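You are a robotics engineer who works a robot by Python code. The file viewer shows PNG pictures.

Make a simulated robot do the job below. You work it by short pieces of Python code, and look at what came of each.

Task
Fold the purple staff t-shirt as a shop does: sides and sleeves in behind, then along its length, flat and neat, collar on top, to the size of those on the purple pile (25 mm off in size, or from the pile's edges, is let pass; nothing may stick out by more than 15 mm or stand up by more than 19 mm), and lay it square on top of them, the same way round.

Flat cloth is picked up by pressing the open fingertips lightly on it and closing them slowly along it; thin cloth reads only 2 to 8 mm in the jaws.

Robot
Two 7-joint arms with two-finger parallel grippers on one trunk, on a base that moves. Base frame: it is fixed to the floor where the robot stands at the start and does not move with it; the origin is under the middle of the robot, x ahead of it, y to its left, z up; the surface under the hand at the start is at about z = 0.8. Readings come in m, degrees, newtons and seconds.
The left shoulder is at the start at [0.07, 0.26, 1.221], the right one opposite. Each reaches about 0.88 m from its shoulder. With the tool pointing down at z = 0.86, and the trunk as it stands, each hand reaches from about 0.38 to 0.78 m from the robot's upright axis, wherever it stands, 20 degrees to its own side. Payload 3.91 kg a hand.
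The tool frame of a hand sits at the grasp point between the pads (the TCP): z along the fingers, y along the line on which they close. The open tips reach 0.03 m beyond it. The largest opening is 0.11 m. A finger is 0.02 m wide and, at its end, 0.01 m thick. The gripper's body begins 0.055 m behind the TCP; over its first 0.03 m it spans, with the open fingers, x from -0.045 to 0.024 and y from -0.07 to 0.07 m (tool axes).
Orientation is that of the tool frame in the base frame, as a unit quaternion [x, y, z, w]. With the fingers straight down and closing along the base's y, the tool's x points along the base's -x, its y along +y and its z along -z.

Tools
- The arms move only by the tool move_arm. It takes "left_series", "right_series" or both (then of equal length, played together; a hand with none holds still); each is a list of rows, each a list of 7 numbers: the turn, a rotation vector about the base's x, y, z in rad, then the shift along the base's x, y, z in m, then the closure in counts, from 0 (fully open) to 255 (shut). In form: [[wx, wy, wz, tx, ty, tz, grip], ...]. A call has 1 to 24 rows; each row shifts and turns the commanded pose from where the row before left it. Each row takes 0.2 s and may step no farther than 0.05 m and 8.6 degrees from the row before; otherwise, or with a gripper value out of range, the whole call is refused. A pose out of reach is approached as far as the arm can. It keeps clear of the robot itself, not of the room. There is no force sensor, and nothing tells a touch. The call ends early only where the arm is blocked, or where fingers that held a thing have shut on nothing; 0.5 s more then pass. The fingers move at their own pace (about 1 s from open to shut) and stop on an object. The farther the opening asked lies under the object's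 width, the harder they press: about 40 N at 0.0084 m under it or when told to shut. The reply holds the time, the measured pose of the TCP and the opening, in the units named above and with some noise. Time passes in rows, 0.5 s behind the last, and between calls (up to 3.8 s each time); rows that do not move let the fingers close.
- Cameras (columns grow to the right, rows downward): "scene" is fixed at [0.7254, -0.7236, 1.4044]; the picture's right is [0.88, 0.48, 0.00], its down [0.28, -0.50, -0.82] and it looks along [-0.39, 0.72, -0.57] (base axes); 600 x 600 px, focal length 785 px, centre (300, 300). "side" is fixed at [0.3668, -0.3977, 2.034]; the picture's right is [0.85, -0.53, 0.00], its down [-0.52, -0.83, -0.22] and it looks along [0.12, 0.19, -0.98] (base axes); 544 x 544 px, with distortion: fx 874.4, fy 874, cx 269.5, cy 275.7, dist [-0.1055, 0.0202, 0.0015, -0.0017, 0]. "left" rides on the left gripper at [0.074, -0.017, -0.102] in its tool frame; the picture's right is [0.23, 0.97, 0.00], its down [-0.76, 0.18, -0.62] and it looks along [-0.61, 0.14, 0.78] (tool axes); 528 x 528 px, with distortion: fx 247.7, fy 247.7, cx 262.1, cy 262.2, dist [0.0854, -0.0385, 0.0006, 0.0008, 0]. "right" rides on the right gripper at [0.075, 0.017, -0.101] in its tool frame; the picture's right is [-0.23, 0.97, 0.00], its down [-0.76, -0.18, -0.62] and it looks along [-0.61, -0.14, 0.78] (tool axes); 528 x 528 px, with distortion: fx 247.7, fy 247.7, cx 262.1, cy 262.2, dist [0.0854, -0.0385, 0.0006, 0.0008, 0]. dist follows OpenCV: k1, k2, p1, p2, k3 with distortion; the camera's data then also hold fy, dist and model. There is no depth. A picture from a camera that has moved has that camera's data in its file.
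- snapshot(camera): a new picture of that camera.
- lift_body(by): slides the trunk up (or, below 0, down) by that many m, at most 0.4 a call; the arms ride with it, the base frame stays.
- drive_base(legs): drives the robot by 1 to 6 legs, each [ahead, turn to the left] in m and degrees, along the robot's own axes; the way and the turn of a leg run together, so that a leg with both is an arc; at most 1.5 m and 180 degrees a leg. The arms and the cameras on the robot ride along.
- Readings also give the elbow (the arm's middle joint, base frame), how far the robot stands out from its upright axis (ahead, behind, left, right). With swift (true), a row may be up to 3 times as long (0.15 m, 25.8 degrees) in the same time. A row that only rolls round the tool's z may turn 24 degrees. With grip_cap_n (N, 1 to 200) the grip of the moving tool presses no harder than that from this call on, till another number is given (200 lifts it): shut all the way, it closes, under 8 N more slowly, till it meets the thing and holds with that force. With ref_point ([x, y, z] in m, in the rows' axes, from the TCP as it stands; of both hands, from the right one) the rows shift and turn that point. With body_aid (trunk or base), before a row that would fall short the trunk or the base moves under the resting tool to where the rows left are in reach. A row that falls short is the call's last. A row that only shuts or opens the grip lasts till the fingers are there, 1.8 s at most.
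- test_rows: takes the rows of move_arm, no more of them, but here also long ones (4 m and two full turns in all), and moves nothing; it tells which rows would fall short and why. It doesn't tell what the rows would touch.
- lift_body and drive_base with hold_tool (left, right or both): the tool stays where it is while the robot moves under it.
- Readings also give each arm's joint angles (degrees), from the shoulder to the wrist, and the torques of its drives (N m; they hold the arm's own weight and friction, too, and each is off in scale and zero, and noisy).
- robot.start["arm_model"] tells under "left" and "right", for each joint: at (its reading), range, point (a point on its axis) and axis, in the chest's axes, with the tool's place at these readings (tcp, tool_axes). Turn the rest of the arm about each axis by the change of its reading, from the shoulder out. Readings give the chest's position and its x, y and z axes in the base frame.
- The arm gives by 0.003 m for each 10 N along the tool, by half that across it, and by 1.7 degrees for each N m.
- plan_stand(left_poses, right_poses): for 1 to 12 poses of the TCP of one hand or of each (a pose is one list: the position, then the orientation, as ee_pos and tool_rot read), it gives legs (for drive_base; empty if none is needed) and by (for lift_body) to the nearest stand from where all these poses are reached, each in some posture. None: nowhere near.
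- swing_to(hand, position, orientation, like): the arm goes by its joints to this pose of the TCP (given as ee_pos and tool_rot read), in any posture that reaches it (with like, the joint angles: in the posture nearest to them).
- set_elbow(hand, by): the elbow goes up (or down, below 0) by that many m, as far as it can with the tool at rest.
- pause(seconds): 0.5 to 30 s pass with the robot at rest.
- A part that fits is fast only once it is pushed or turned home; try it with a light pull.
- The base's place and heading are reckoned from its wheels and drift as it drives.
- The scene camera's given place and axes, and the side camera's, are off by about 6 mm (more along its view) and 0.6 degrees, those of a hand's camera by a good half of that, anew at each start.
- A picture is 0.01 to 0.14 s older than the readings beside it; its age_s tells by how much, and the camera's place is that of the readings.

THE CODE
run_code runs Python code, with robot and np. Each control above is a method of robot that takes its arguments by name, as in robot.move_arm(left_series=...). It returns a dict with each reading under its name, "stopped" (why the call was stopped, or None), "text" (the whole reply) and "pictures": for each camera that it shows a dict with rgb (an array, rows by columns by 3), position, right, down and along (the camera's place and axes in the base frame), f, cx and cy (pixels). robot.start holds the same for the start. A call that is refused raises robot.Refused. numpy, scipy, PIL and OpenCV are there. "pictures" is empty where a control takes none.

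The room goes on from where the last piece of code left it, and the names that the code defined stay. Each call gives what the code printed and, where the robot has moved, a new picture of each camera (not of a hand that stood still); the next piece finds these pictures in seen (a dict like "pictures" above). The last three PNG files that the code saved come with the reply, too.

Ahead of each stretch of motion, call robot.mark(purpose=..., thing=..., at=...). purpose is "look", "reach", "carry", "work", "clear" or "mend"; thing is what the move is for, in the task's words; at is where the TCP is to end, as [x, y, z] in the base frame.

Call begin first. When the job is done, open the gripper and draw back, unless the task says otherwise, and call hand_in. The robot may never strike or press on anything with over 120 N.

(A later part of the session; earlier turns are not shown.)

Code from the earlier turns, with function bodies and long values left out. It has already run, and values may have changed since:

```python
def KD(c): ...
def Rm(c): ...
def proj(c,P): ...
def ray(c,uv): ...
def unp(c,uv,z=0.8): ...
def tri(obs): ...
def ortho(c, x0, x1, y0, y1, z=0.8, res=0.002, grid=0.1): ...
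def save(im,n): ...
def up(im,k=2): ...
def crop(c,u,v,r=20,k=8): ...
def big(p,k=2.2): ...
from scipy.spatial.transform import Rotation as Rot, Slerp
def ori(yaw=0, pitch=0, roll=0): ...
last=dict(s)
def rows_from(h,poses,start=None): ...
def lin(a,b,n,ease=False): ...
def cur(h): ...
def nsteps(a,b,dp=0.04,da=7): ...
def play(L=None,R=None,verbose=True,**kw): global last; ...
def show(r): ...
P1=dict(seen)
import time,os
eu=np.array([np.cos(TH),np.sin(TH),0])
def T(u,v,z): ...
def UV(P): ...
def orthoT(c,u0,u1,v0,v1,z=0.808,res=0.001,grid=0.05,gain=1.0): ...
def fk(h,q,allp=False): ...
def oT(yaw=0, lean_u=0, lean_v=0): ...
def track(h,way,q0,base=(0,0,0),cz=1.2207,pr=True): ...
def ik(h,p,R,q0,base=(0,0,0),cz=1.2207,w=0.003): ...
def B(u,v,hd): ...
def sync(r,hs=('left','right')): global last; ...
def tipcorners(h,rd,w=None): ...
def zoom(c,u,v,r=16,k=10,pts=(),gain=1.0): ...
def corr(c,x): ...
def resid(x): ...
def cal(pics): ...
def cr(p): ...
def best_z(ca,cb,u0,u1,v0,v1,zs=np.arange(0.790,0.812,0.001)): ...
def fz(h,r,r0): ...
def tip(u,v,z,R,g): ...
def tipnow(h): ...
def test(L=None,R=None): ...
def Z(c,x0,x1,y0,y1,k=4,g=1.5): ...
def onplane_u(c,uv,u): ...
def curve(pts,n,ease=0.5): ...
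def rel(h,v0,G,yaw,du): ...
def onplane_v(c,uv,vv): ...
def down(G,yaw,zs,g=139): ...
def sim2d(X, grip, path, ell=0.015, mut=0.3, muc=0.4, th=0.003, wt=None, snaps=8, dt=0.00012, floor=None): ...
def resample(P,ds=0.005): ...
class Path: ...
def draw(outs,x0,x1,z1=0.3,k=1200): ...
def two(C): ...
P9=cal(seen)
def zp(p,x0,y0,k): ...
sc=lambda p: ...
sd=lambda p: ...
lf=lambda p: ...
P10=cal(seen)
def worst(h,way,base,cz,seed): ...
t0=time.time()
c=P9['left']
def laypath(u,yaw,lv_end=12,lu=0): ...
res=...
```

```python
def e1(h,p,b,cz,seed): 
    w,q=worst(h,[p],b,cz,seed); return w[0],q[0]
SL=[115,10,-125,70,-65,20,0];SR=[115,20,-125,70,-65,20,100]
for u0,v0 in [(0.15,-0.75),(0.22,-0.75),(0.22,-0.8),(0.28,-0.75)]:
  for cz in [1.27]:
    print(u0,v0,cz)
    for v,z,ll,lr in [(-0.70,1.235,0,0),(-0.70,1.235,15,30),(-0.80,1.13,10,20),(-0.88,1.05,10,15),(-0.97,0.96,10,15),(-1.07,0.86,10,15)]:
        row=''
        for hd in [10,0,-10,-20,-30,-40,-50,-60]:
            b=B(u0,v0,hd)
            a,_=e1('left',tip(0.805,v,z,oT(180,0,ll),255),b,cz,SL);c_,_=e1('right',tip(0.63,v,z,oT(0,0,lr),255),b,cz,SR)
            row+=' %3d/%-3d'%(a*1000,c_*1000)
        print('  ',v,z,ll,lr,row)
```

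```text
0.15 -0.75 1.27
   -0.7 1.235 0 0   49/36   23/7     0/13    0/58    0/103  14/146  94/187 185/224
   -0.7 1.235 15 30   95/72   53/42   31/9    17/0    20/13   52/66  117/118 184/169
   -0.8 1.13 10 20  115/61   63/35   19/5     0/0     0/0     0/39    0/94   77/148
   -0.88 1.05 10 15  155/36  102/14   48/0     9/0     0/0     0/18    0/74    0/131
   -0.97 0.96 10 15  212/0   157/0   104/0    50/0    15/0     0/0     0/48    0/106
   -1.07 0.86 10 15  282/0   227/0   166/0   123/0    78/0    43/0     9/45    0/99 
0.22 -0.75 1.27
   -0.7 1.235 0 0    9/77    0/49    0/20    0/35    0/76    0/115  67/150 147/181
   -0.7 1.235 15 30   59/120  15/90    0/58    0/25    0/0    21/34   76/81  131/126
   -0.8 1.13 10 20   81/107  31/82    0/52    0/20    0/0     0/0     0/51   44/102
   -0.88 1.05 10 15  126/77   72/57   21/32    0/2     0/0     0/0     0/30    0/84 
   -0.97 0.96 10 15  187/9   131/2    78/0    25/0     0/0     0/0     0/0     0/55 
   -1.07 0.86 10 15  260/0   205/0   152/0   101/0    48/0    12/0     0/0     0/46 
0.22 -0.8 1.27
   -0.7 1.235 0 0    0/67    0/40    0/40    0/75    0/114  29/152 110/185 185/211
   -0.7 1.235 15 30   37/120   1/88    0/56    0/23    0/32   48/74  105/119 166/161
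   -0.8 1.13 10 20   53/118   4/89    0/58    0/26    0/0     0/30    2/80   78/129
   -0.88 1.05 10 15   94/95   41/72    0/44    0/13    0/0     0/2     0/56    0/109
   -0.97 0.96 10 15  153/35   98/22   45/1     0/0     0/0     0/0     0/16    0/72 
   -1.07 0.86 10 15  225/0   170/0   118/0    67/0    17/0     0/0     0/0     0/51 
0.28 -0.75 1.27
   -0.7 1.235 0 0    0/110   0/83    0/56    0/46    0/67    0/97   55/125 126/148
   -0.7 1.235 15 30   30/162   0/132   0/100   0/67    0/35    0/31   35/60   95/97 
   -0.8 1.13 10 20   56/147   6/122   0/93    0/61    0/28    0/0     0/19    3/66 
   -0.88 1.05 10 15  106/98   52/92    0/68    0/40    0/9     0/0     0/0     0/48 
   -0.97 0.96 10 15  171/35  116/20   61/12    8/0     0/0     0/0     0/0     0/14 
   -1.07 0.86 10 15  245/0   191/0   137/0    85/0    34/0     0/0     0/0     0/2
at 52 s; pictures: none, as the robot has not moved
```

```python
def oP(yaw,lu,lv): # lean across first (fixed by the pinch), then tip about the ridge
    return Rot.from_rotvec(eu*np.radians(lv))*oT(yaw,lu,0)
WP=[(-0.70,1.235,0,20),(-0.88,1.05,5,15),(-1.07,0.86,10,15)]
t0=time.time()
for lul,lur in [(0,0),(0,20),(15,20),(20,30)]:
  res=[]
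  for hd in [-15,-25,-35,-45]:
   for u0 in [0.08,0.14,0.2]:
    for v0 in [-0.68,-0.74,-0.8,-0.86]:
      if np.hypot(u0-0.3,v0+1.11)<0.32: continue
      for cz in [1.22,1.3]:
        b=B(u0,v0,hd)
        wl,ql=worst('left',[tip(0.805,v,z,oP(180,lul,l1),255) for v,z,l1,l2 in WP],b,cz,SL);wr,qr=worst('right',[tip(0.63,v,z,oP(0,lur,l2),255) for v,z,l1,l2 in WP],b,cz,SR)
        res.append((max(wl.max(),wr.max()),hd,u0,v0,cz,wl.round(3).tolist(),wr.round(3).tolist(),ql[2].tolist(),qr[0].tolist()))
  res.sort(key=lambda a:a[0]);print(lul,lur)
  for a in res[:5]: print('  ',np.round(a[0],3),a[1:])
print(time.time()-t0)
```

```text
0 0
   0.038 (-35, 0.2, -0.74, 1.22, [0.0, 0.0, 0.038], [0.038, 0.0, 0.0], [90.0, -17.0, -144.0, 26.0, -67.0, 44.0, -4.0], [133.0, -20.0, -87.0, 71.0, -60.0, 49.0, 169.0])
   0.041 (-25, 0.2, -0.8, 1.22, [0.0, 0.0, 0.041], [0.037, 0.0, 0.0], [94.0, -20.0, -144.0, 36.0, -59.0, 43.0, 1.0], [129.0, -20.0, -80.0, 68.0, -72.0, 42.0, 169.0])
   0.046 (-45, 0.2, -0.68, 1.22, [0.012, 0.0, 0.04], [0.046, 0.0, 0.0], [90.0, -10.0, -144.0, 26.0, -67.0, 45.0, -1.0], [137.0, -20.0, -93.0, 73.0, -46.0, 55.0, 169.0])
   0.05 (-35, 0.2, -0.74, 1.3, [0.0, 0.0, 0.05], [0.038, 0.0, 0.0], [82.0, -17.0, -144.0, 23.0, -61.0, 39.0, -2.0], [122.0, -20.0, -86.0, 78.0, -61.0, 36.0, 169.0])
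   0.051 (-45, 0.2, -0.68, 1.3, [0.0, 0.0, 0.051], [0.048, 0.0, 0.0], [82.0, -10.0, -144.0, 22.0, -60.0, 41.0, 2.0], [128.0, -20.0, -94.0, 81.0, -47.0, 43.0, 169.0])
0 20
   0.038 (-35, 0.2, -0.74, 1.22, [0.0, 0.0, 0.038], [0.025, 0.0, 0.0], [90.0, -17.0, -144.0, 26.0, -67.0, 44.0, -4.0], [125.0, -20.0, -70.0, 79.0, -75.0, 19.0, 169.0])
   0.04 (-45, 0.2, -0.68, 1.22, [0.012, 0.0, 0.04], [0.008, 0.0, 0.0], [90.0, -10.0, -144.0, 26.0, -67.0, 45.0, -1.0], [132.0, -20.0, -79.0, 80.0, -60.0, 27.0, 169.0])
   0.047 (-25, 0.2, -0.8, 1.22, [0.0, 0.0, 0.041], [0.047, 0.036, 0.0], [94.0, -20.0, -144.0, 36.0, -59.0, 43.0, 1.0], [123.0, -20.0, -67.0, 74.0, -81.0, 15.0, 169.0])
   0.05 (-35, 0.2, -0.74, 1.3, [0.0, 0.0, 0.05], [0.035, 0.0, 0.0], [82.0, -17.0, -144.0, 23.0, -61.0, 39.0, -2.0], [112.0, -20.0, -72.0, 87.0, -74.0, 7.0, 169.0])
   0.051 (-45, 0.2, -0.68, 1.3, [0.0, 0.0, 0.051], [0.017, 0.0, 0.0], [82.0, -10.0, -144.0, 22.0, -60.0, 41.0, 2.0], [120.0, -20.0, -80.0, 89.0, -61.0, 15.0, 169.0])
15 20
   0.018 (-45, 0.2, -0.68, 1.22, [0.0, 0.0, 0.018], [0.008, 0.0, 0.0], [88.0, -16.0, -144.0, 22.0, -71.0, 31.0, -2.0], [132.0, -20.0, -79.0, 80.0, -60.0, 27.0, 169.0])
   0.025 (-35, 0.2, -0.74, 1.22, [0.0, 0.0, 0.016], [0.025, 0.0, 0.0], [91.0, -20.0, -144.0, 31.0, -67.0, 30.0, 1.0], [125.0, -20.0, -70.0, 79.0, -75.0, 19.0, 169.0])
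   0.031 (-45, 0.2, -0.68, 1.3, [0.0, 0.0, 0.031], [0.017, 0.0, 0.0], [79.0, -15.0, -144.0, 19.0, -65.0, 27.0, 1.0], [120.0, -20.0, -80.0, 89.0, -61.0, 15.0, 169.0])
   0.035 (-35, 0.2, -0.74, 1.3, [0.0, 0.0, 0.028], [0.035, 0.0, 0.0], [81.0, -20.0, -144.0, 25.0, -63.0, 24.0, 1.0], [112.0, -20.0, -72.0, 87.0, -74.0, 7.0, 169.0])
   0.035 (-25, 0.2, -0.74, 1.22, [0.0, 0.0, 0.032], [0.035, 0.022, 0.0], [60.0, -20.0, -30.0, 36.0, -23.0, -94.0, -101.0], [125.0, -17.0, -71.0, 76.0, -81.0, 18.0, 169.0])
20 30
   0.012 (-45, 0.2, -0.68, 1.22, [0.0, 0.0, 0.012], [0.012, 0.0, 0.0], [86.0, -17.0, -144.0, 20.0, -73.0, 27.0, -2.0], [123.0, -20.0, -68.0, 87.0, -71.0, 8.0, 169.0])
   0.025 (-45, 0.2, -0.68, 1.3, [0.0, 0.0, 0.025], [0.021, 0.0, 0.0], [78.0, -17.0, -144.0, 18.0, -66.0, 21.0, 1.0], [112.0, -20.0, -73.0, 95.0, -69.0, -2.0, 169.0])
   0.03 (-35, 0.14, -0.74, 1.22, [0.0, 0.0, 0.03], [0.028, 0.0, 0.0], [86.0, -20.0, -144.0, 19.0, -68.0, 25.0, -8.0], [125.0, -20.0, -75.0, 78.0, -67.0, 9.0, 169.0])
   0.033 (-45, 0.14, -0.68, 1.22, [0.0, 0.0, 0.033], [0.022, 0.0, 0.0], [86.0, -13.0, -144.0, 19.0, -68.0, 26.0, -5.0], [131.0, -20.0, -84.0, 80.0, -53.0, 17.0, 169.0])
   0.036 (-35, 0.2, -0.68, 1.3, [0.0, 0.0, 0.027], [0.036, 0.0, 0.0], [63.0, -20.0, -36.0, 16.0, -6.0, -77.0, -107.0], [106.0, -16.0, -67.0, 94.0, -81.0, -7.0, 169.0])
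24.802215576171875
at 52 s; pictures: none, as the robot has not moved
```

```python
for hd in [0,-15,-25,-32]:
    b=B(0,0,hd);print(hd)
    for z,cz,du in [(0.803,1.22,0),(1.05,1.22,0.0),(1.235,1.22,0.05),(1.235,1.3,0.05),(1.235,1.3,0.0)]:
        a,ql=e1('left',tip(0.545+du,-0.093,z,oT(180),255),b,cz,SL);c_,qr=e1('right',tip(0.37+du,-0.093,z,oT(0),255),b,cz,SR)
        print('  ',z,cz,du,round(a,3),ql,round(c_,3),qr)
ims=[orthoT(c,-1.0,0.7,-1.8,0.8,z=0.0,res=0.006,grid=0.2) for c in (P9['right'],P9['left'],cal(P1)['right'])]
save(np.hstack(ims),'a.png')
# column edges at table height, robot frame, from the scene camera at two headings
c0=cal(P1)['scene'];c1=P10['scene']
def toRobot(c,hd):
    Rb=Rot.from_euler('z',-hd,degrees=True).as_matrix();d=dict(c)
    for k in('position','right','down','along'): d[k]=Rb@np.array(c[k])
    return d
for a,b in [((105,147),(131,149)),((31,186),(37,183))]:
    print(tri([(toRobot(c0,0),np.array(a,float)),(toRobot(c1,-18.4),np.array(b,float))]))
```

```text
0
   0.803 1.22 0 0.007 [ 79. -20. -98.  40. -78.  -4. -30.] 0.067 [ 69.  21. -92. 108. -81. -17. 169.]
   1.05 1.22 0.0 0.002 [ 116.  -20. -115.   57.  -74.   39.  -12.] 0.111 [115.  17. -99. 108. -81.  31. 169.]
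   1.235 1.22 0.05 0.041 [ 139.  -20. -144.   55.  -27.   75.   13.] 0.026 [ 144.   11. -107.   97.  -81.   53.  169.]
   1.235 1.3 0.05 0.033 [ 133.  -20. -140.   59.  -36.   65.    7.] 0.055 [ 132.   12. -104.  100.  -81.   44.  169.]
   1.235 1.3 0.0 0.013 [ 135.  -20. -130.   64.  -50.   61.    2.] 0.087 [ 135.   13. -103.  104.  -81.   49.  169.]
-15
   0.803 1.22 0 0.0 [  91.   -0. -122.   75.  -59.    9.    3.] 0.03 [ 76.   0. -99.  97. -81. -13. 169.]
   1.05 1.22 0.0 0.0 [ 120.    2. -118.   85.  -66.   32.    7.] 0.065 [114.  -1. -95. 100. -81.  28. 169.]
   1.235 1.22 0.05 0.005 [ 136.  -13. -144.   52.  -71.   73.  -20.] 0.0 [ 143.   -3. -105.   88.  -74.   53.  167.]
   1.235 1.3 0.05 0.0 [ 130.   -6. -131.   63.  -68.   55.  -10.] 0.012 [128.  -2. -96.  92. -81.  39. 169.]
   1.235 1.3 0.0 0.0 [ 132.   -1. -122.   78.  -68.   48.    1.] 0.044 [130.  -1. -95.  97. -81.  43. 169.]
-25
   0.803 1.22 0 0.0 [  92.   14. -122.   89.  -59.    3.   10.] 0.001 [  78.  -12. -102.   92.  -81.  -12.  169.]
   1.05 1.22 0.0 0.0 [ 122.   16. -119.   98.  -66.   28.   15.] 0.032 [114. -11. -92.  96. -81.  25. 169.]
   1.235 1.22 0.05 0.0 [ 141.    2. -139.   69.  -71.   62.  -11.] 0.0 [ 144.  -15. -106.   75.  -73.   58.  157.]
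   1.235 1.3 0.05 0.0 [ 132.   10. -128.   79.  -70.   46.   -2.] 0.0 [ 133.  -13. -100.   85.  -72.   43.  166.]
   1.235 1.3 0.0 0.0 [ 135.   13. -122.   92.  -69.   43.    9.] 0.013 [129.  -9. -90.  93. -81.  39. 169.]
-32
   0.803 1.22 0 0.0 [  93.   24. -123.   98.  -58.   -1.   15.] 0.0 [  82.  -20. -108.   86.  -74.   -6.  164.]
   1.05 1.22 0.0 0.0 [ 125.   25. -121.  107.  -67.   26.   20.] 0.01 [114. -17. -90.  93. -81.  23. 169.]
   1.235 1.22 0.05 0.0 [ 144.   13. -138.   79.  -74.   56.   -7.] 0.007 [ 152.  -20. -116.   76.  -45.   66.  169.]
   1.235 1.3 0.05 0.0 [ 136.   20. -129.   89.  -71.   42.    3.] 0.002 [ 136.  -20. -104.   79.  -66.   48.  162.]
   1.235 1.3 0.0 0.0 [ 138.   22. -124.  100.  -70.   40.   14.] 0.0 [133. -15. -93.  91. -73.  41. 169.]
(array([-0.06495422,  0.1091163 ,  0.89155691]), [array([0. , 0.2]), array([-0.1, -0.4])])
(array([-0.06169655, -0.04816132,  0.89372079]), [array([0.7, 2.6]), array([-0.4, -2.7])])
at 52 s; pictures: a.png
```

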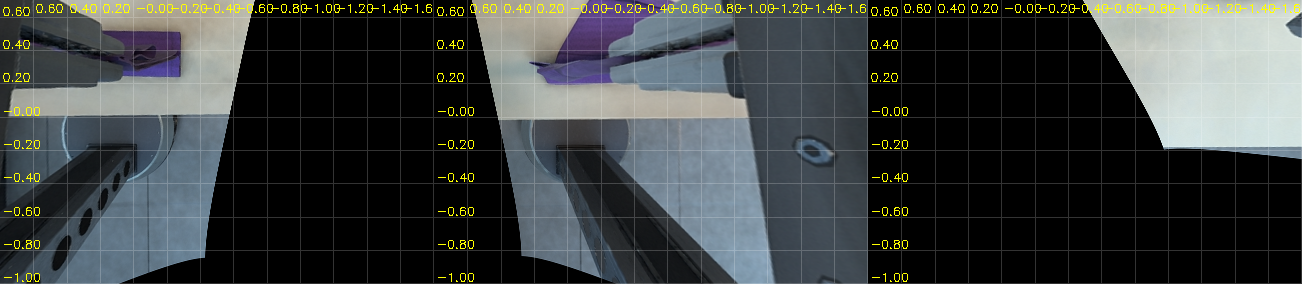

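```python
SR=[115,10,-115,80,-65,20,0]
for hd in [-15,-22]:
    b=B(0,0,hd);print(hd)
    for z,cz,du in [(0.803,1.22,0),(1.05,1.22,0.0),(1.235,1.22,0.0),(1.235,1.22,0.04),(1.235,1.3,0.0)]:
        a,ql=e1('left',tip(0.55+du,-0.093,z,oT(180),255),b,cz,SL);c_,qr=e1('right',tip(0.365+du,-0.093,z,oT(180),255),b,cz,SR)
        print('  ',z,cz,du,round(a,3),ql,round(c_,3),qr)
for u0,v0 in [(0.15,-0.70),(0.19,-0.70),(0.19,-0.76),(0.19,-0.82)]:
  for cz in [1.25]:
    print(u0,v0,cz)
    for v,z,ll,lr in [(-0.70,1.235,0,0),(-0.70,1.235,0,20),(-0.80,1.13,0,20),(-0.88,1.05,5,15),(-0.97,0.96,10,15),(-1.07,0.86,10,15)]:
        row=''
        for hd in [0,-10,-20,-30,-40,-50]:
            b=B(u0,v0,hd)
            a,_=e1('left',tip(0.81,v,z,oT(180,0,ll),255),b,cz,SL);c_,_=e1('right',tip(0.625,v,z,oT(180,0,lr),255),b,cz,SR)
            row+=' %3d/%-3d'%(a*1000,c_*1000)
        print('  ',v,z,ll,lr,row)
```

```text
-15
   0.803 1.22 0 0.0 [  91.   -0. -122.   74.  -59.    9.    2.] 0.0 [  91.   -7. -119.  107.  -62.   -7.    6.]
   1.05 1.22 0.0 0.0 [ 120.    2. -118.   83.  -66.   33.    6.] 0.0 [ 124.   -1. -103.  117.  -62.   24.   15.]
   1.235 1.22 0.0 0.0 [ 141.   -8. -133.   66.  -68.   66.   -8.] 0.0 [ 146.    2. -100.  101.  -67.   53.    1.]
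   1.235 1.22 0.04 0.002 [ 137.  -14. -144.   52.  -70.   74.  -20.] 0.0 [ 146.   -2. -107.   92.  -67.   55.   -7.]
   1.235 1.3 0.0 0.0 [ 132.   -2. -122.   76.  -69.   48.   -0.] 0.0 [136.   2. -99. 111. -64.  40.   9.]
-22
   0.803 1.22 0 0.0 [  92.   10. -122.   84.  -59.    5.    7.] 0.0 [  90.  -13. -117.  100.  -63.   -4.   -1.]
   1.05 1.22 0.0 0.0 [ 122.   12. -119.   93.  -66.   30.   12.] 0.0 [ 124.   -7. -102.  110.  -62.   26.    8.]
   1.235 1.22 0.0 0.0 [ 142.    3. -130.   76.  -71.   59.   -4.] 0.0 [ 146.   -5. -100.   95.  -66.   55.   -6.]
   1.235 1.22 0.04 0.0 [ 140.   -2. -140.   66.  -70.   65.  -12.] 0.0 [ 146.   -9. -107.   85.  -66.   57.  -13.]
   1.235 1.3 0.0 0.0 [ 133.    9. -122.   86.  -69.   44.    6.] 0.0 [136.  -5. -98. 104. -64.  42.   3.]
0.15 -0.7 1.25
   -0.7 1.235 0 0   40/0    18/0     0/28    0/71    3/113  64/153
   -0.7 1.235 0 20   40/0    18/0     0/0     0/8     3/57   64/105
   -0.8 1.13 0 20   59/0    16/0     0/0     0/0     0/13    0/67 
   -0.88 1.05 5 15  118/0    63/0    21/0     0/0     0/0     0/52 
   -0.97 0.96 10 15  191/0   137/0    82/0    44/0    10/0     0/34 
   -1.07 0.86 10 15  262/0   205/0   156/0   107/0    72/0    37/36 
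0.19 -0.7 1.25
   -0.7 1.235 0 0   16/0     0/0     0/9     0/50    0/90   50/127
   -0.7 1.235 0 20   16/0     0/0     0/0     0/0     0/32   50/78 
   -0.8 1.13 0 20   42/0     0/0     0/0     0/0     0/0     0/41 
   -0.88 1.05 5 15  101/0    48/0     0/0     0/0     0/0     0/25 
   -0.97 0.96 10 15  176/0   123/0    69/0    24/0     0/0     0/5  
   -1.07 0.86 10 15  250/0   195/0   144/0    90/0    54/0    19/7  
0.19 -0.76 1.25
   -0.7 1.235 0 0    6/0     0/2     0/43    0/83   19/122  96/157
   -0.7 1.235 0 20    6/0     0/0     0/0     0/19   19/65   96/110
   -0.8 1.13 0 20    8/0     0/0     0/0     0/0     0/17    0/69 
   -0.88 1.05 5 15   65/0    11/0     0/0     0/0     0/0     0/49 
   -0.97 0.96 10 15  136/0    84/0    29/0     0/0     0/0     0/18 
   -1.07 0.86 10 15  208/0   153/0   103/0    54/0    19/0     0/9  
0.19 -0.82 1.25
   -0.7 1.235 0 0    0/0     0/39    0/80    0/120  62/157 147/189
   -0.7 1.235 0 20    0/0     0/0     0/11    0/57   62/102 147/144
   -0.8 1.13 0 20    0/0     0/0     0/0     0/0     0/51   30/103
   -0.88 1.05 5 15   31/0     0/0     0/0     0/0     0/25    0/79 
   -0.97 0.96 10 15   98/0    46/0     0/0     0/0     0/0     0/40 
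   -1.07 0.86 10 15  167/0   115/0    62/0    20/0     0/0     0/16
at 52 s; pictures: none, as the robot has not moved
```

```python
def RB(p,a): return Rot.from_euler('z',a,degrees=True).apply(p)
preL=UV(RB(T(0.58,-0.093,0.90),18)); print(preL)
def relrows(h,v0,u0,yaw):
    a=cur(h); out=[(a[0],a[1],205)]
    for du,z,l,g in [(0.003,0.824,-14,175),(0.006,0.842,-11,145),(0.005,0.866,-7,116)]:
        out.append(tip(u0+du,v0,z,oT(yaw,l),g))
    return out
L=relrows('left',0.237,0.585,270);R=relrows('right',-0.396,0.584,90)
CL=curve([(0.59,0.237,0.866,-7,270),(0.588,0.21,0.90,-4,255),(preL[0],preL[1],0.90,0,198)],14,0.3)
CR=curve([(0.589,-0.396,0.866,-7,90),(0.55,-0.35,0.90,-5,103),(0.365,-0.093,0.90,0,180)],14,0.3)
L+=[tip(u,v,z,oT(y,l),116) for u,v,z,l,y in CL];R+=[tip(u,v,z,oT(y,l),116) for u,v,z,l,y in CR]
def chk(h,S):
    a=np.array(rows_from(h,S));return np.degrees(np.linalg.norm(a[:,:3],axis=1)).max().round(1),np.linalg.norm(a[:,3:6],axis=1).max().round(3)
print(chk('left',L),chk('right',R)); t=test(L,R);print(t)
```

```text
[0.58035136 0.0907816  0.9       ]
(np.float64(6.3), np.float64(0.025)) (np.float64(7.6), np.float64(0.031))
every row is in reach
at 53 s; pictures: scene, side
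```

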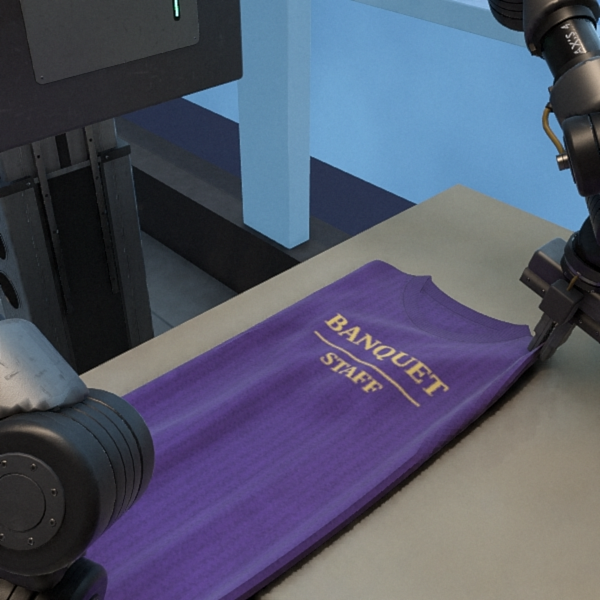

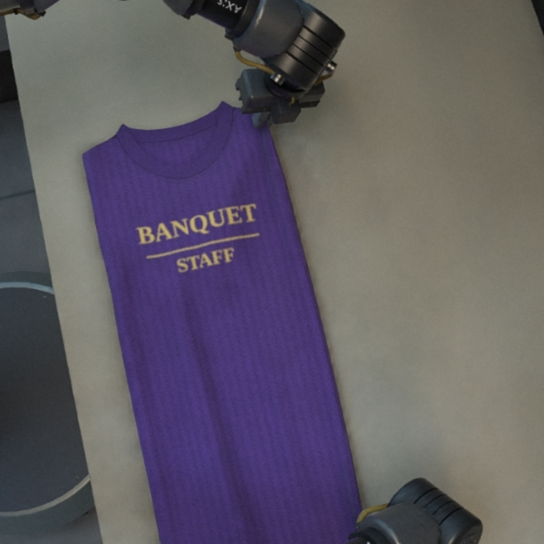

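```python
robot.mark(purpose='clear',thing='purple staff t-shirt, far fold',at=L[6][0].tolist())
r=play(L=L[:7],R=R[:7]); Lrest,Rrest=L[7:],R[7:]
```

```text
t 55.0
left [0.6298, 0.0212, 0.9256] err [-0.0003 -0.0003  0.0005] ang 0.4 w 0.0601 q [101.7, 18.7, -122.2, 78.0, -66.4, 20.4, 49.4] tq [23.31, -0.98, 5.64, -3.47, -0.21, 0.2, -0.02]
right [0.4127, -0.5046, 0.9302] err [-0.0004 -0.0001  0.0003] ang 0.4 w 0.0603 q [105.1, 36.5, -124.9, 88.4, -67.7, 16.3, 37.1] tq [15.02, -3.57, 5.03, -2.74, -0.14, 0.02, 0.05]
at 55 s; pictures: scene, right, left, side
```

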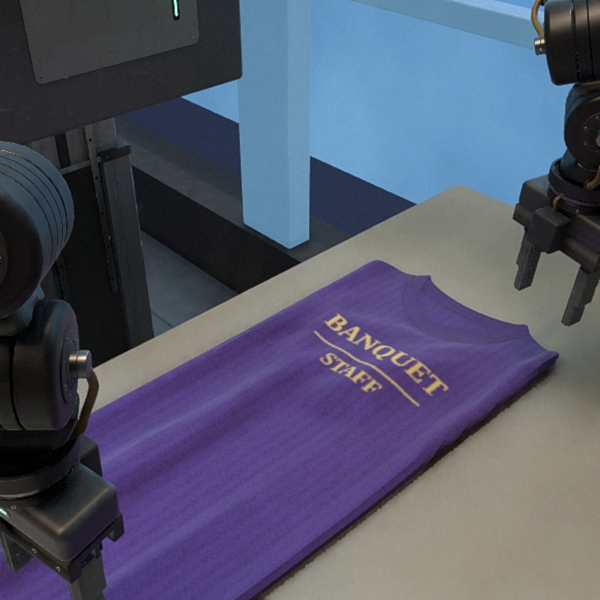

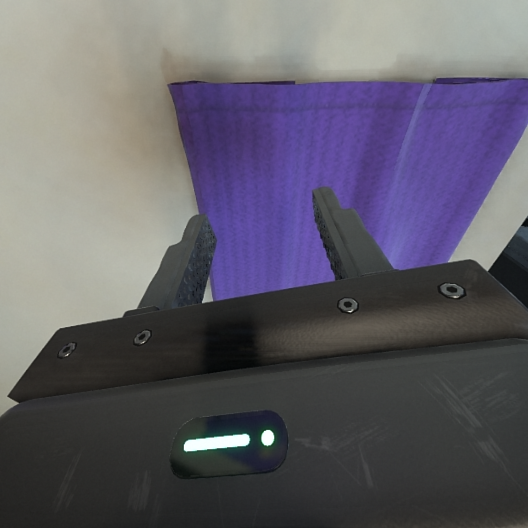

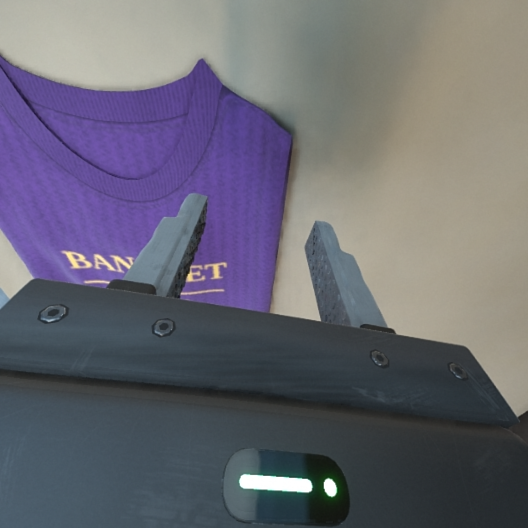

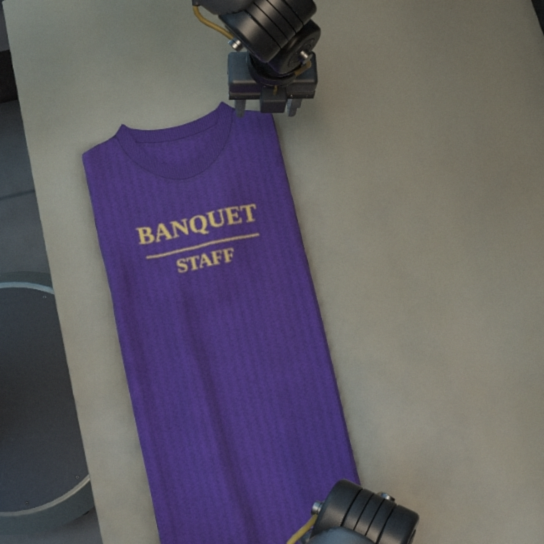

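```python
P11=cal(seen)
save(orthoT(P11['side'],0.26,0.66,-0.48,0.34,z=0.812,gain=1.8,res=0.0007),'a.png')
save(np.vstack([Z(P11['right'],150,528,60,160,3.2,1.7)[:, :1200],orthoT(P11['right'],0.26,0.66,-0.46,0.14,z=0.808,res=0.0005,gain=1.3)[:, :1200]]),'b.png')
save(Z(P11['scene'],180,600,240,600,3,2.0),'c.png')
```

```text
at 55 s; pictures: a.png, b.png, c.png
```

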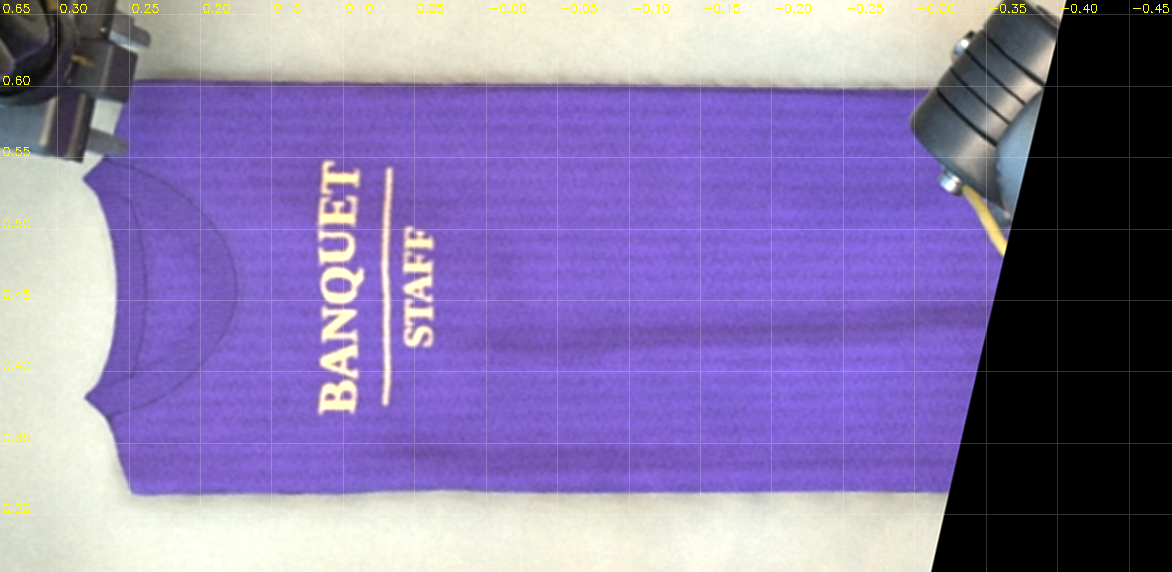

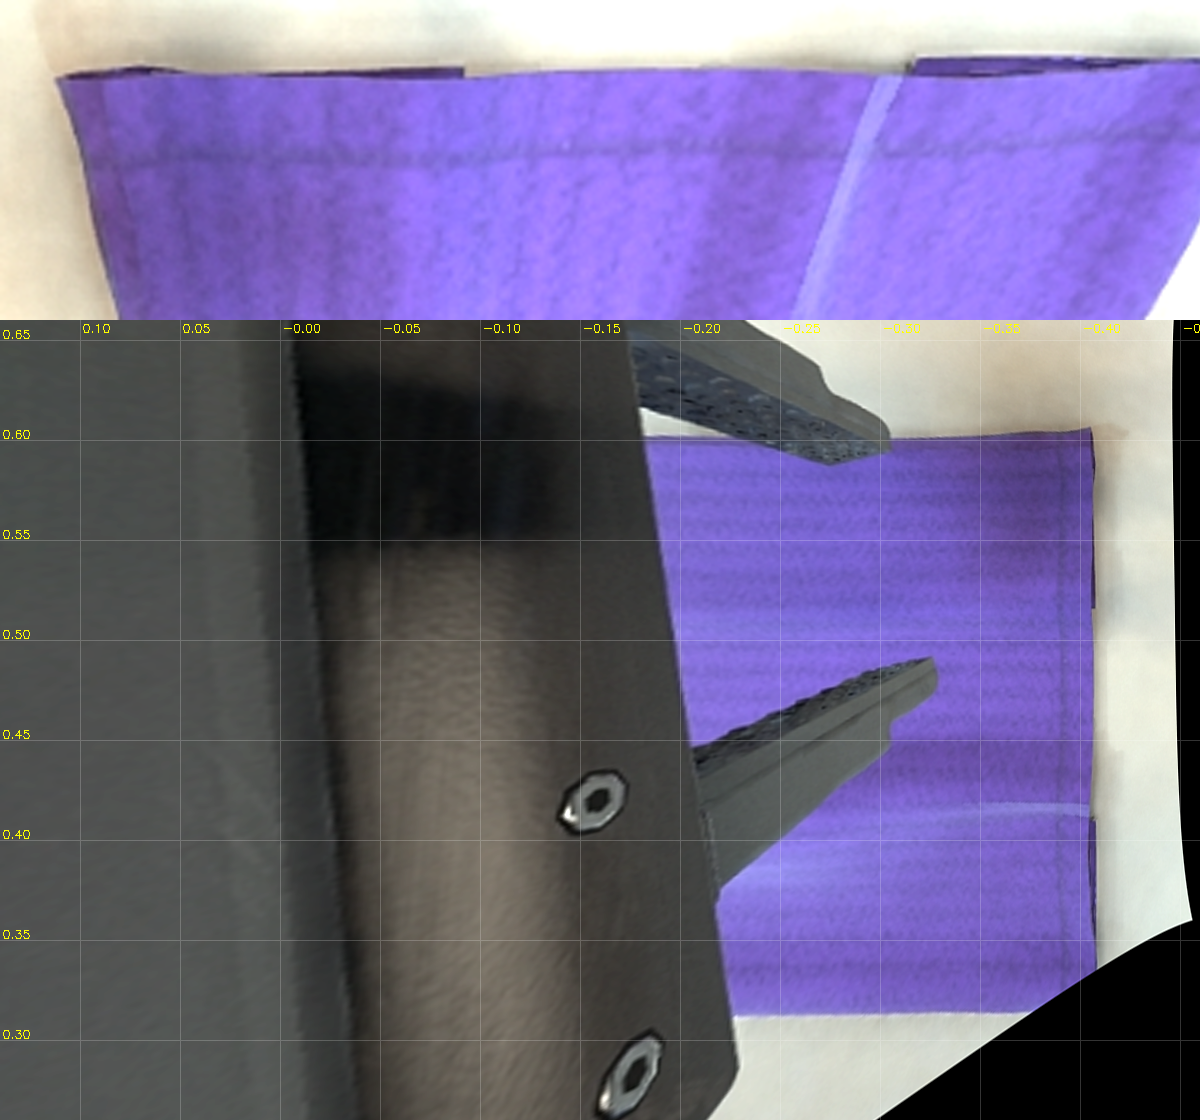

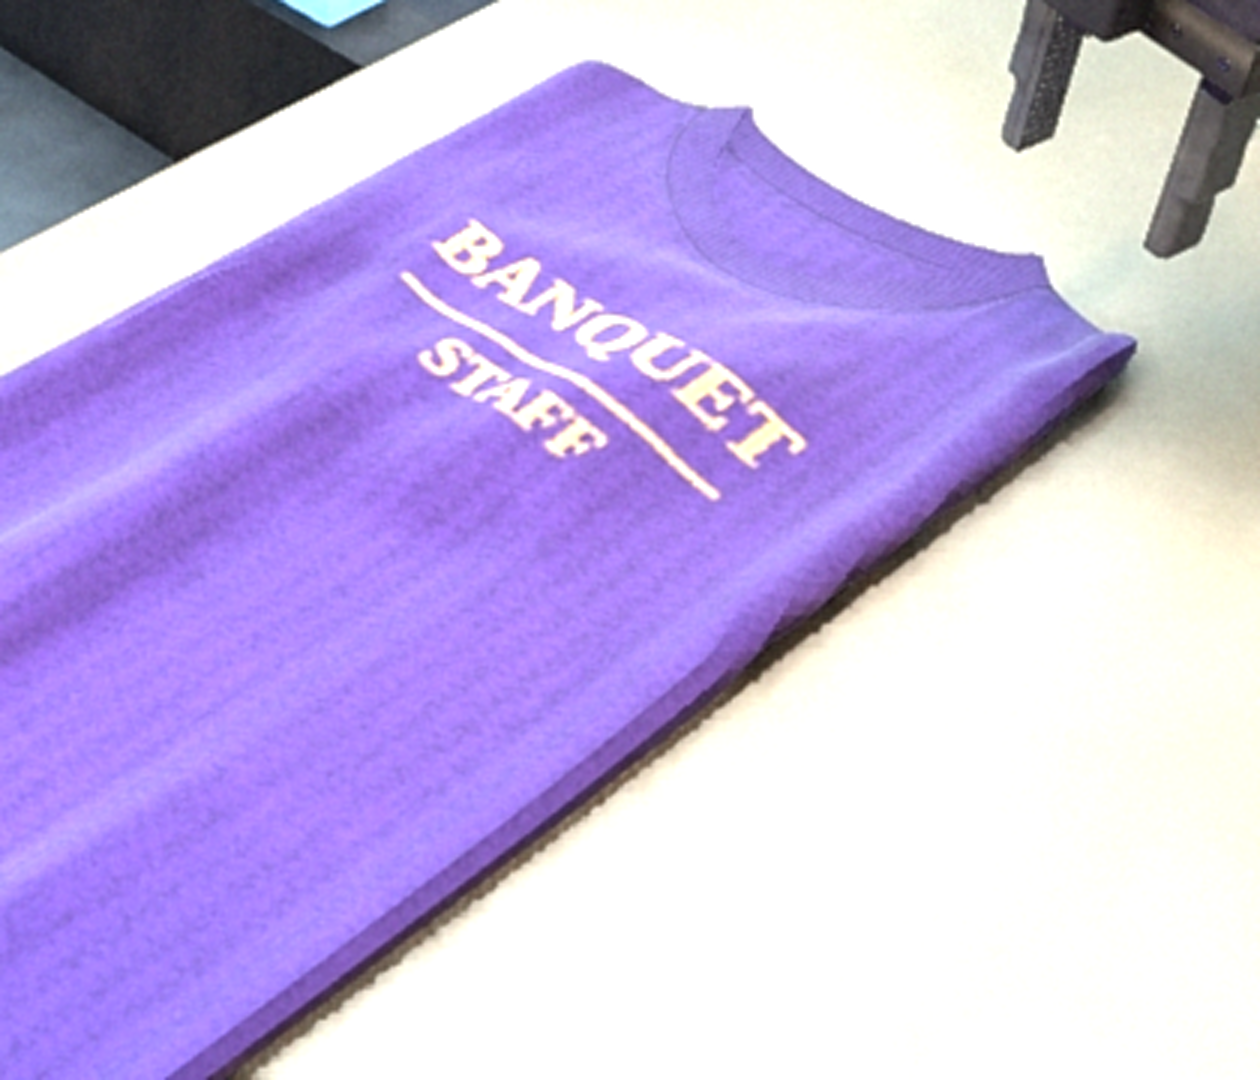

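```python
robot.mark(purpose='reach',thing='purple staff t-shirt, fold line across its length',at=T(0.365,-0.088,0.833).tolist())
r=play(L=Lrest,R=Rrest)
if not r['stopped']:
    r=robot.drive_base(legs=[[0,-18]],hold_tool='right'); sync(r); print(r['text']); print(UV(r['left_ee_pos']),UV(r['right_ee_pos']))
```

```text
t 57.6
left [0.5785, -0.0983, 0.9298] err [-0.0008 -0.0013 -0.0002] ang 0.2 w 0.0601 q [105.2, 3.4, -127.0, 80.4, -56.4, 20.6, 6.0] tq [23.42, 1.99, 5.78, -3.8, -0.03, -0.17, 0.13]
right [0.3158, -0.2046, 0.9296] err [-0.0012 -0.0011 -0.0004] ang 0.3 w 0.0603 q [104.1, 8.9, -114.4, 130.0, -64.1, -3.2, 27.4] tq [12.42, 0.87, 5.41, -0.39, 0.11, -0.03, -0.04]
time_s: 61.1
left_ee_pos: [0.5218, -0.2682, 0.93]
left_tool_rot: [0.987, -0.158, 0.0, 0.001]
left_width: 0.0601
left_joint angles: [105.8, 3.3, -128.0, 81.0, -55.3, 21.1, 6.8]
left_joint torques: [24.23, 1.55, 5.29, -4.25, -0.04, 0.06, 0.0]
left_elbow: [0.508, -0.051, 1.305]
right_ee_pos: [0.3175, -0.2025, 0.9293]
right_tool_rot: [0.987, -0.159, -0.001, 0.0]
right_width: 0.0603
right_joint angles: [103.7, -7.5, -111.3, 111.8, -63.6, 4.5, 10.0]
right_joint torques: [13.3, 2.71, 5.74, -0.15, 0.03, -0.1, 0.13]
right_elbow: [0.243, -0.402, 1.297]
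trunk travel left (down, up): [-0.73, 0.21]
robot x, y, heading: [-0.0025, 0.0031, -36.0]
stands out: [0.67, 0.28, 0.33, 0.32]
chest position: [0.0005, 0.0, 1.2196]
chest axes: [[0.8082, -0.5889, -0.0003], [0.5889, 0.8082, -0.0002], [0.0004, 0.0, 1.0]]
[ 0.57978057 -0.08978288  0.93      ] [ 0.36518706 -0.09192882  0.9293    ]
at 61 s; pictures: scene, right, left, side
```

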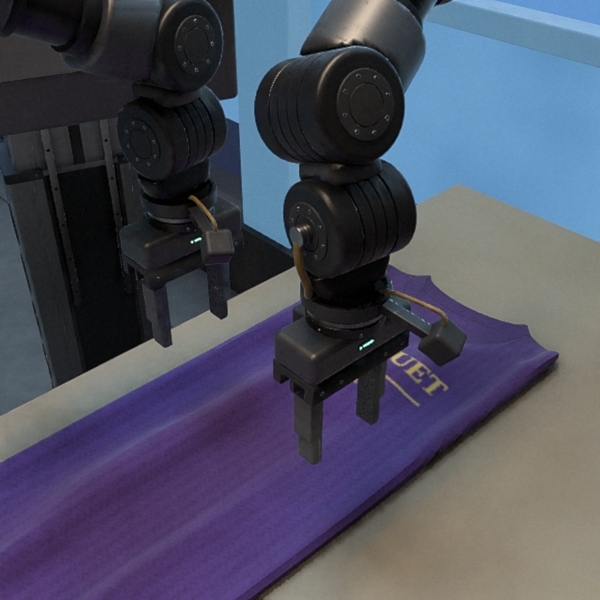

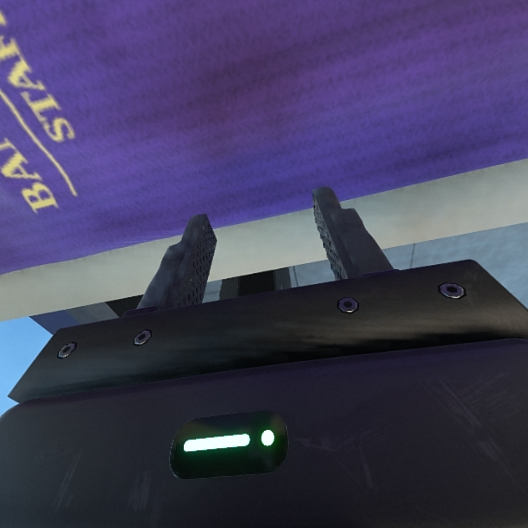

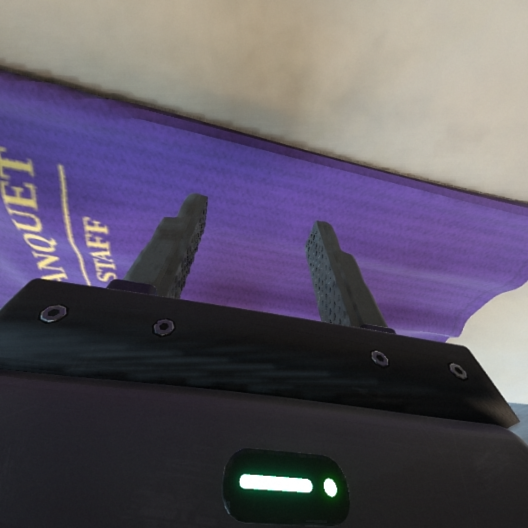

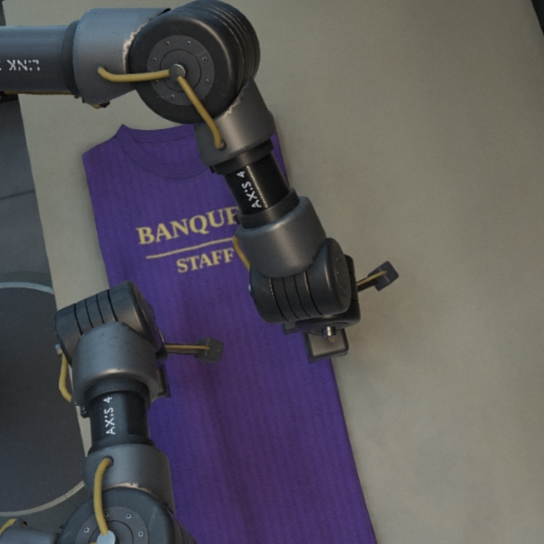

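```python
P12=cal(seen)
save(np.vstack([orthoT(P12['left'],0.28,0.64,-0.45,0.2,z=0.812,res=0.0006,gain=1.3),orthoT(P12['right'],0.28,0.56,-0.45,0.2,z=0.812,res=0.0006,gain=1.3)]),'a.png')
print(UV(tri([(P12['left'],np.array((60.5,165.))),(P12['side'],np.array((259,234.)))])[0]).round(4),tri([(P12['left'],np.array((60.5,165.))),(P12['side'],np.array((259,234.)))])[1])
print(UV(tri([(P12['scene'],np.array((419.5,405.5))),(P11['side'],np.array((259,234.)))])[0]).round(4))
print(UV(tri([(P11['scene'],np.array((314,331.))),(P11['side'],np.array((146,257.5)))])[0]).round(4))
print(UV(tri([(P12['right'],np.array((76,196.))),(P11['side'],np.array((146,257.5)))])[0]).round(4),tri([(P12['right'],np.array((76,196.))),(P11['side'],np.array((146,257.5)))])[1])
```

```text
[0.5441 0.0676 0.8166] [array([2.8, 1.6]), array([ 0.5, -1.2])]
[0.5441 0.0693 0.8063]
[0.3774 0.0699 0.814 ]
[0.3783 0.0672 0.8231] [array([0.6, 0.6]), array([ 0.3, -0.2])]
at 61 s; pictures: a.png
```

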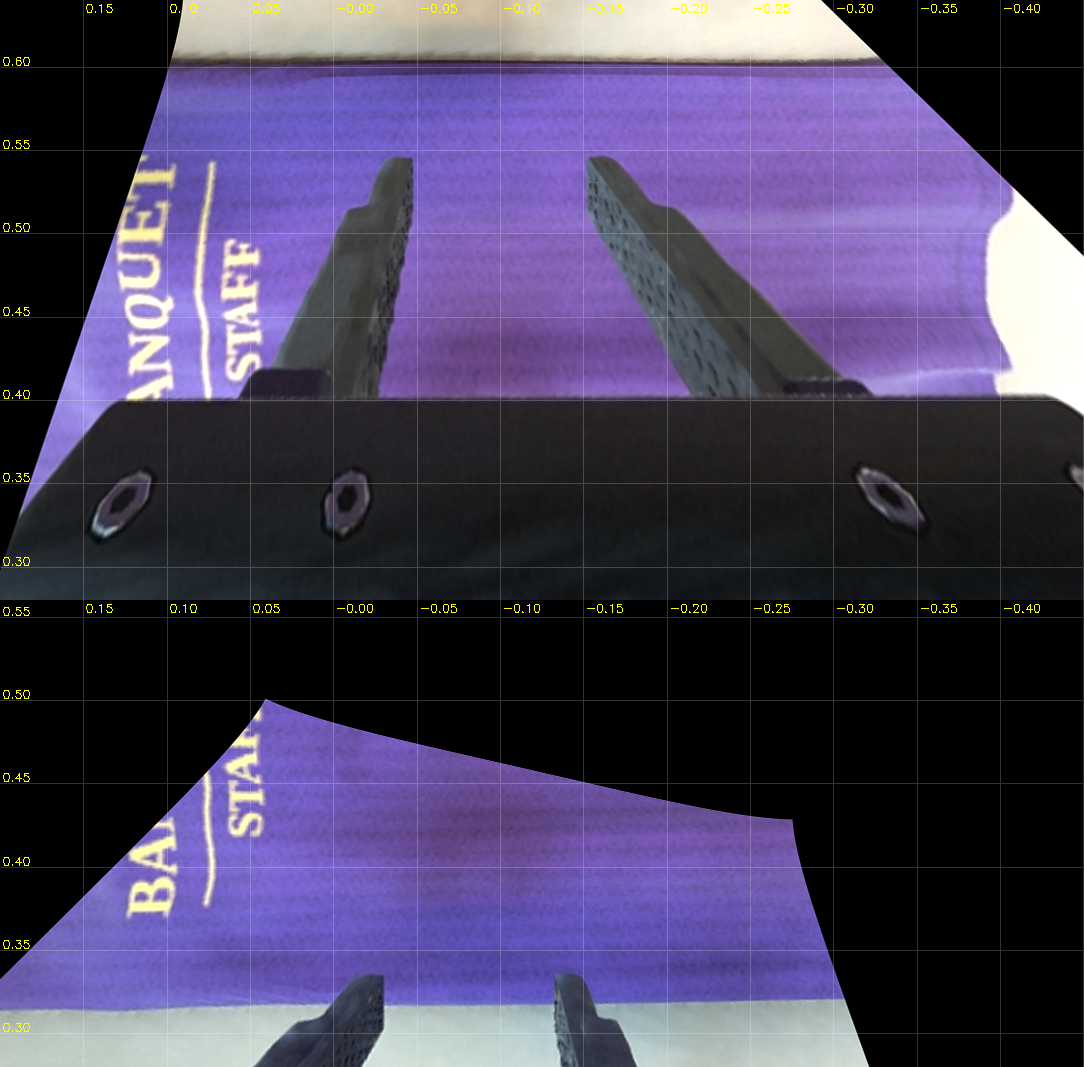

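```python
GL3=(0.552,-0.0813); GR3=(0.367,-0.0835); YW=180.7
aL=(T(*GL3,0.845),oT(YW),116);aR=(T(*GR3,0.845),oT(YW),116)
L=lin(cur('left'),aL,5,True)+down(GL3,YW,[0.838,0.8328],116);R=lin(cur('right'),aR,5,True)+down(GR3,YW,[0.838,0.8328],116)
gs=[127,138,149,160,171,182,193,204,215,255,255,255]
def sh(g): return min(0.0255,(g-116)/255*0.055)
Lc=[(T(GL3[0],GL3[1]+sh(g),0.8328),oT(YW),g) for g in gs];Rc=[(T(GR3[0],GR3[1]+sh(g),0.8328),oT(YW),g) for g in gs]
Lu=[tip(GL3[0],GL3[1]+0.0255,z,oT(YW),255) for z in (0.9,1.0,1.1,1.2,1.24)];Ru=[tip(GR3[0],GR3[1]+0.0255,z,oT(YW),255) for z in (0.9,1.0,1.1,1.2,1.24)]
t=test(L+Lc+Lu,R+Rc+Ru);print(t)
if t.startswith('every'):
    robot.mark(purpose='reach',thing='purple staff t-shirt, fold line across its length',at=L[-1][0].tolist())
    r0=last; r=play(L=L,R=R); print(fz('left',r,r0),fz('right',r,r0))
```

```text
every row is in reach
t 62.9
left [0.498, -0.251, 0.835] err [-0.0001  0.0004  0.0022] ang 0.2 w 0.0601 q [94.2, 4.1, -126.9, 81.2, -54.1, 9.4, 7.2] tq [22.02, 0.83, 4.53, -2.06, -0.24, -0.19, 0.09]
right [0.3221, -0.1946, 0.8347] err [0.0002 0.0005 0.0019] ang 0.1 w 0.0602 q [92.1, -11.1, -119.4, 102.8, -60.3, -4.3, 4.0] tq [12.15, 0.61, 4.33, 1.13, -0.05, -0.01, 0.12]
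(array([ 1.6, -0. ,  3.9]), 5.2) (array([1.7, 0.7, 3.9]), 5.1)
at 63 s; pictures: scene, right, left, side
```

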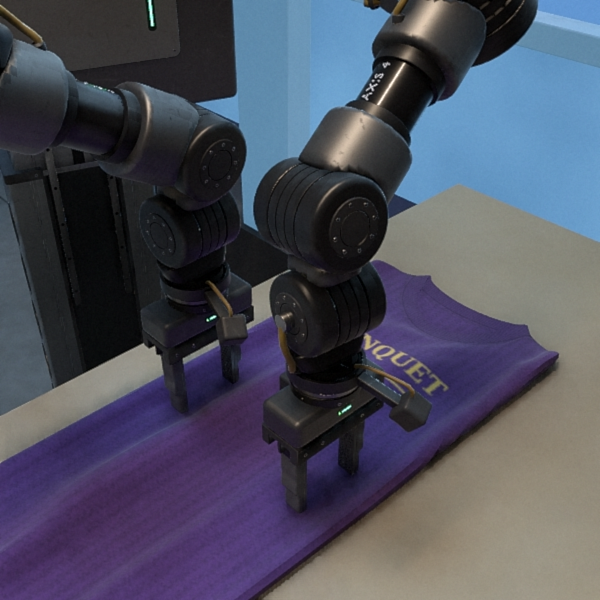

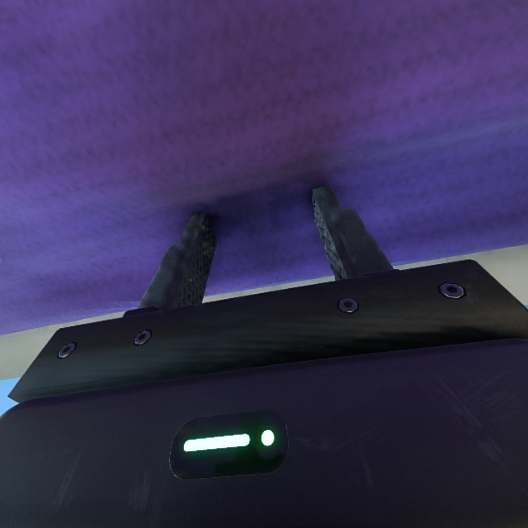

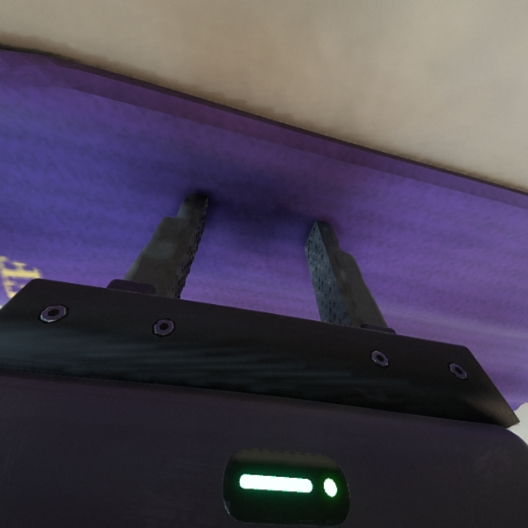

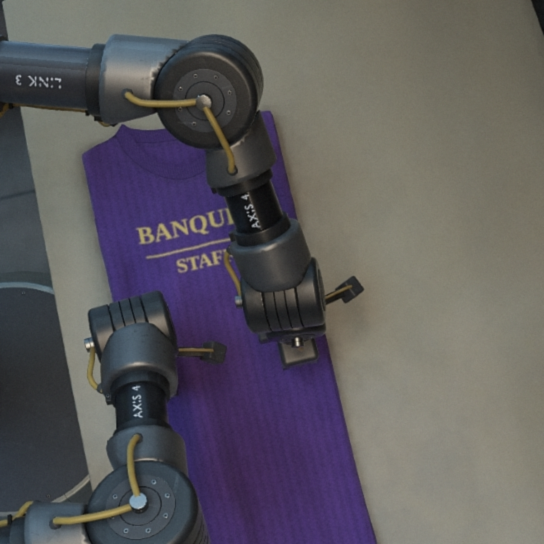

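```python
Lc=[(T(GL3[0],GL3[1]+sh(g),0.8322),oT(YW),g) for g in gs];Rc=[(T(GR3[0],GR3[1]+sh(g),0.832),oT(YW),g) for g in gs]
robot.mark(purpose='work',thing='purple staff t-shirt, pinch the fold line across its length',at=Lc[-1][0].tolist())
r=play(L=Lc,R=Rc)
```

```text
t 65.4
left [0.5047, -0.2275, 0.8351] err [-0.0015 -0.0003  0.0029] ang 0.4 w 0.0083 q [95.0, 7.8, -127.0, 85.9, -53.9, 7.1, 7.0] tq [19.78, 1.32, 3.18, -1.9, -0.9, 0.01, 0.05]
right [0.3287, -0.171, 0.8347] err [-0.0012 -0.0001  0.0027] ang 0.3 w 0.0068 q [91.1, -14.2, -117.6, 100.3, -62.5, -4.0, 5.0] tq [12.03, -0.7, 4.55, 0.3, 0.3, -0.11, 0.13]
at 65 s; pictures: scene, right, left, side
```

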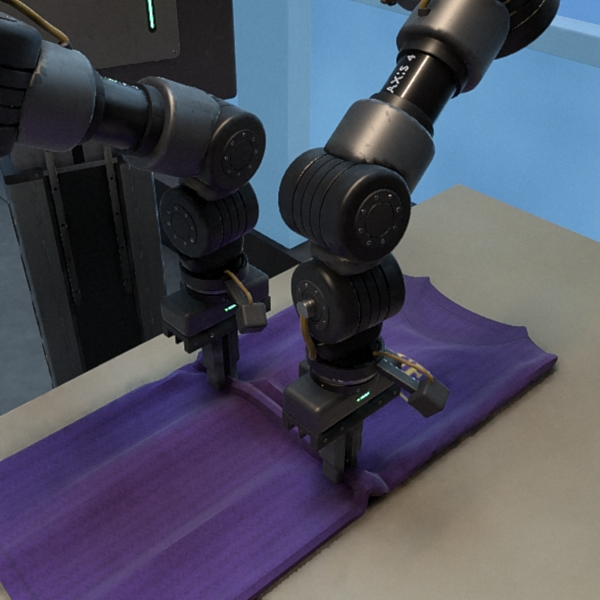

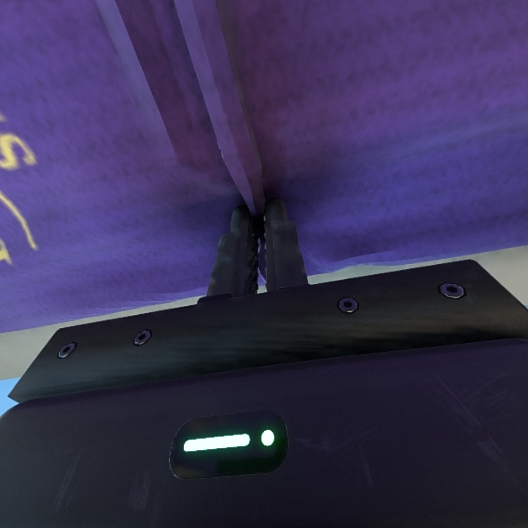

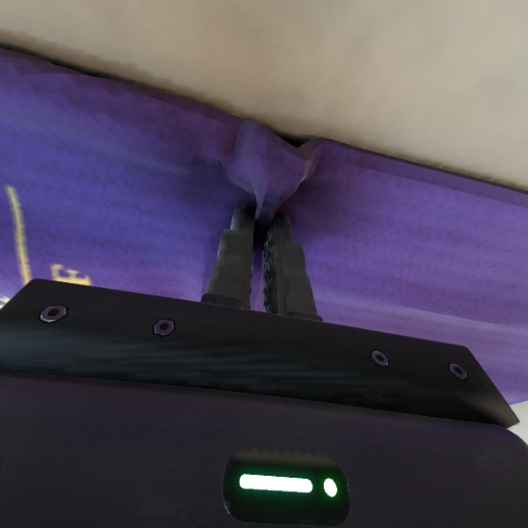

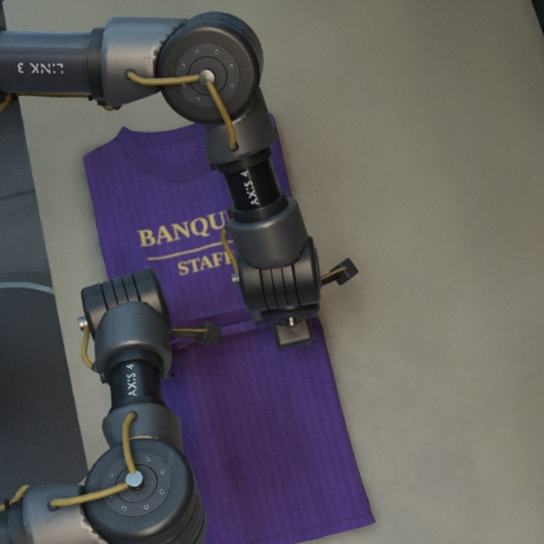

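```python
P13=cal(seen)
save(Z(P13['scene'],120,440,320,560,4,2.3),'a.png')
save(np.hstack([Z(P13['right'],80,340,0,300,2.6,2.2),Z(P13['left'],180,350,90,260,780/170,2.2)]),'b.png')
r=robot.snapshot(camera='side'); print({k:v for k,v in r.items() if 'width' in k})
```

```text
{}
at 65 s; pictures: a.png, b.png
```

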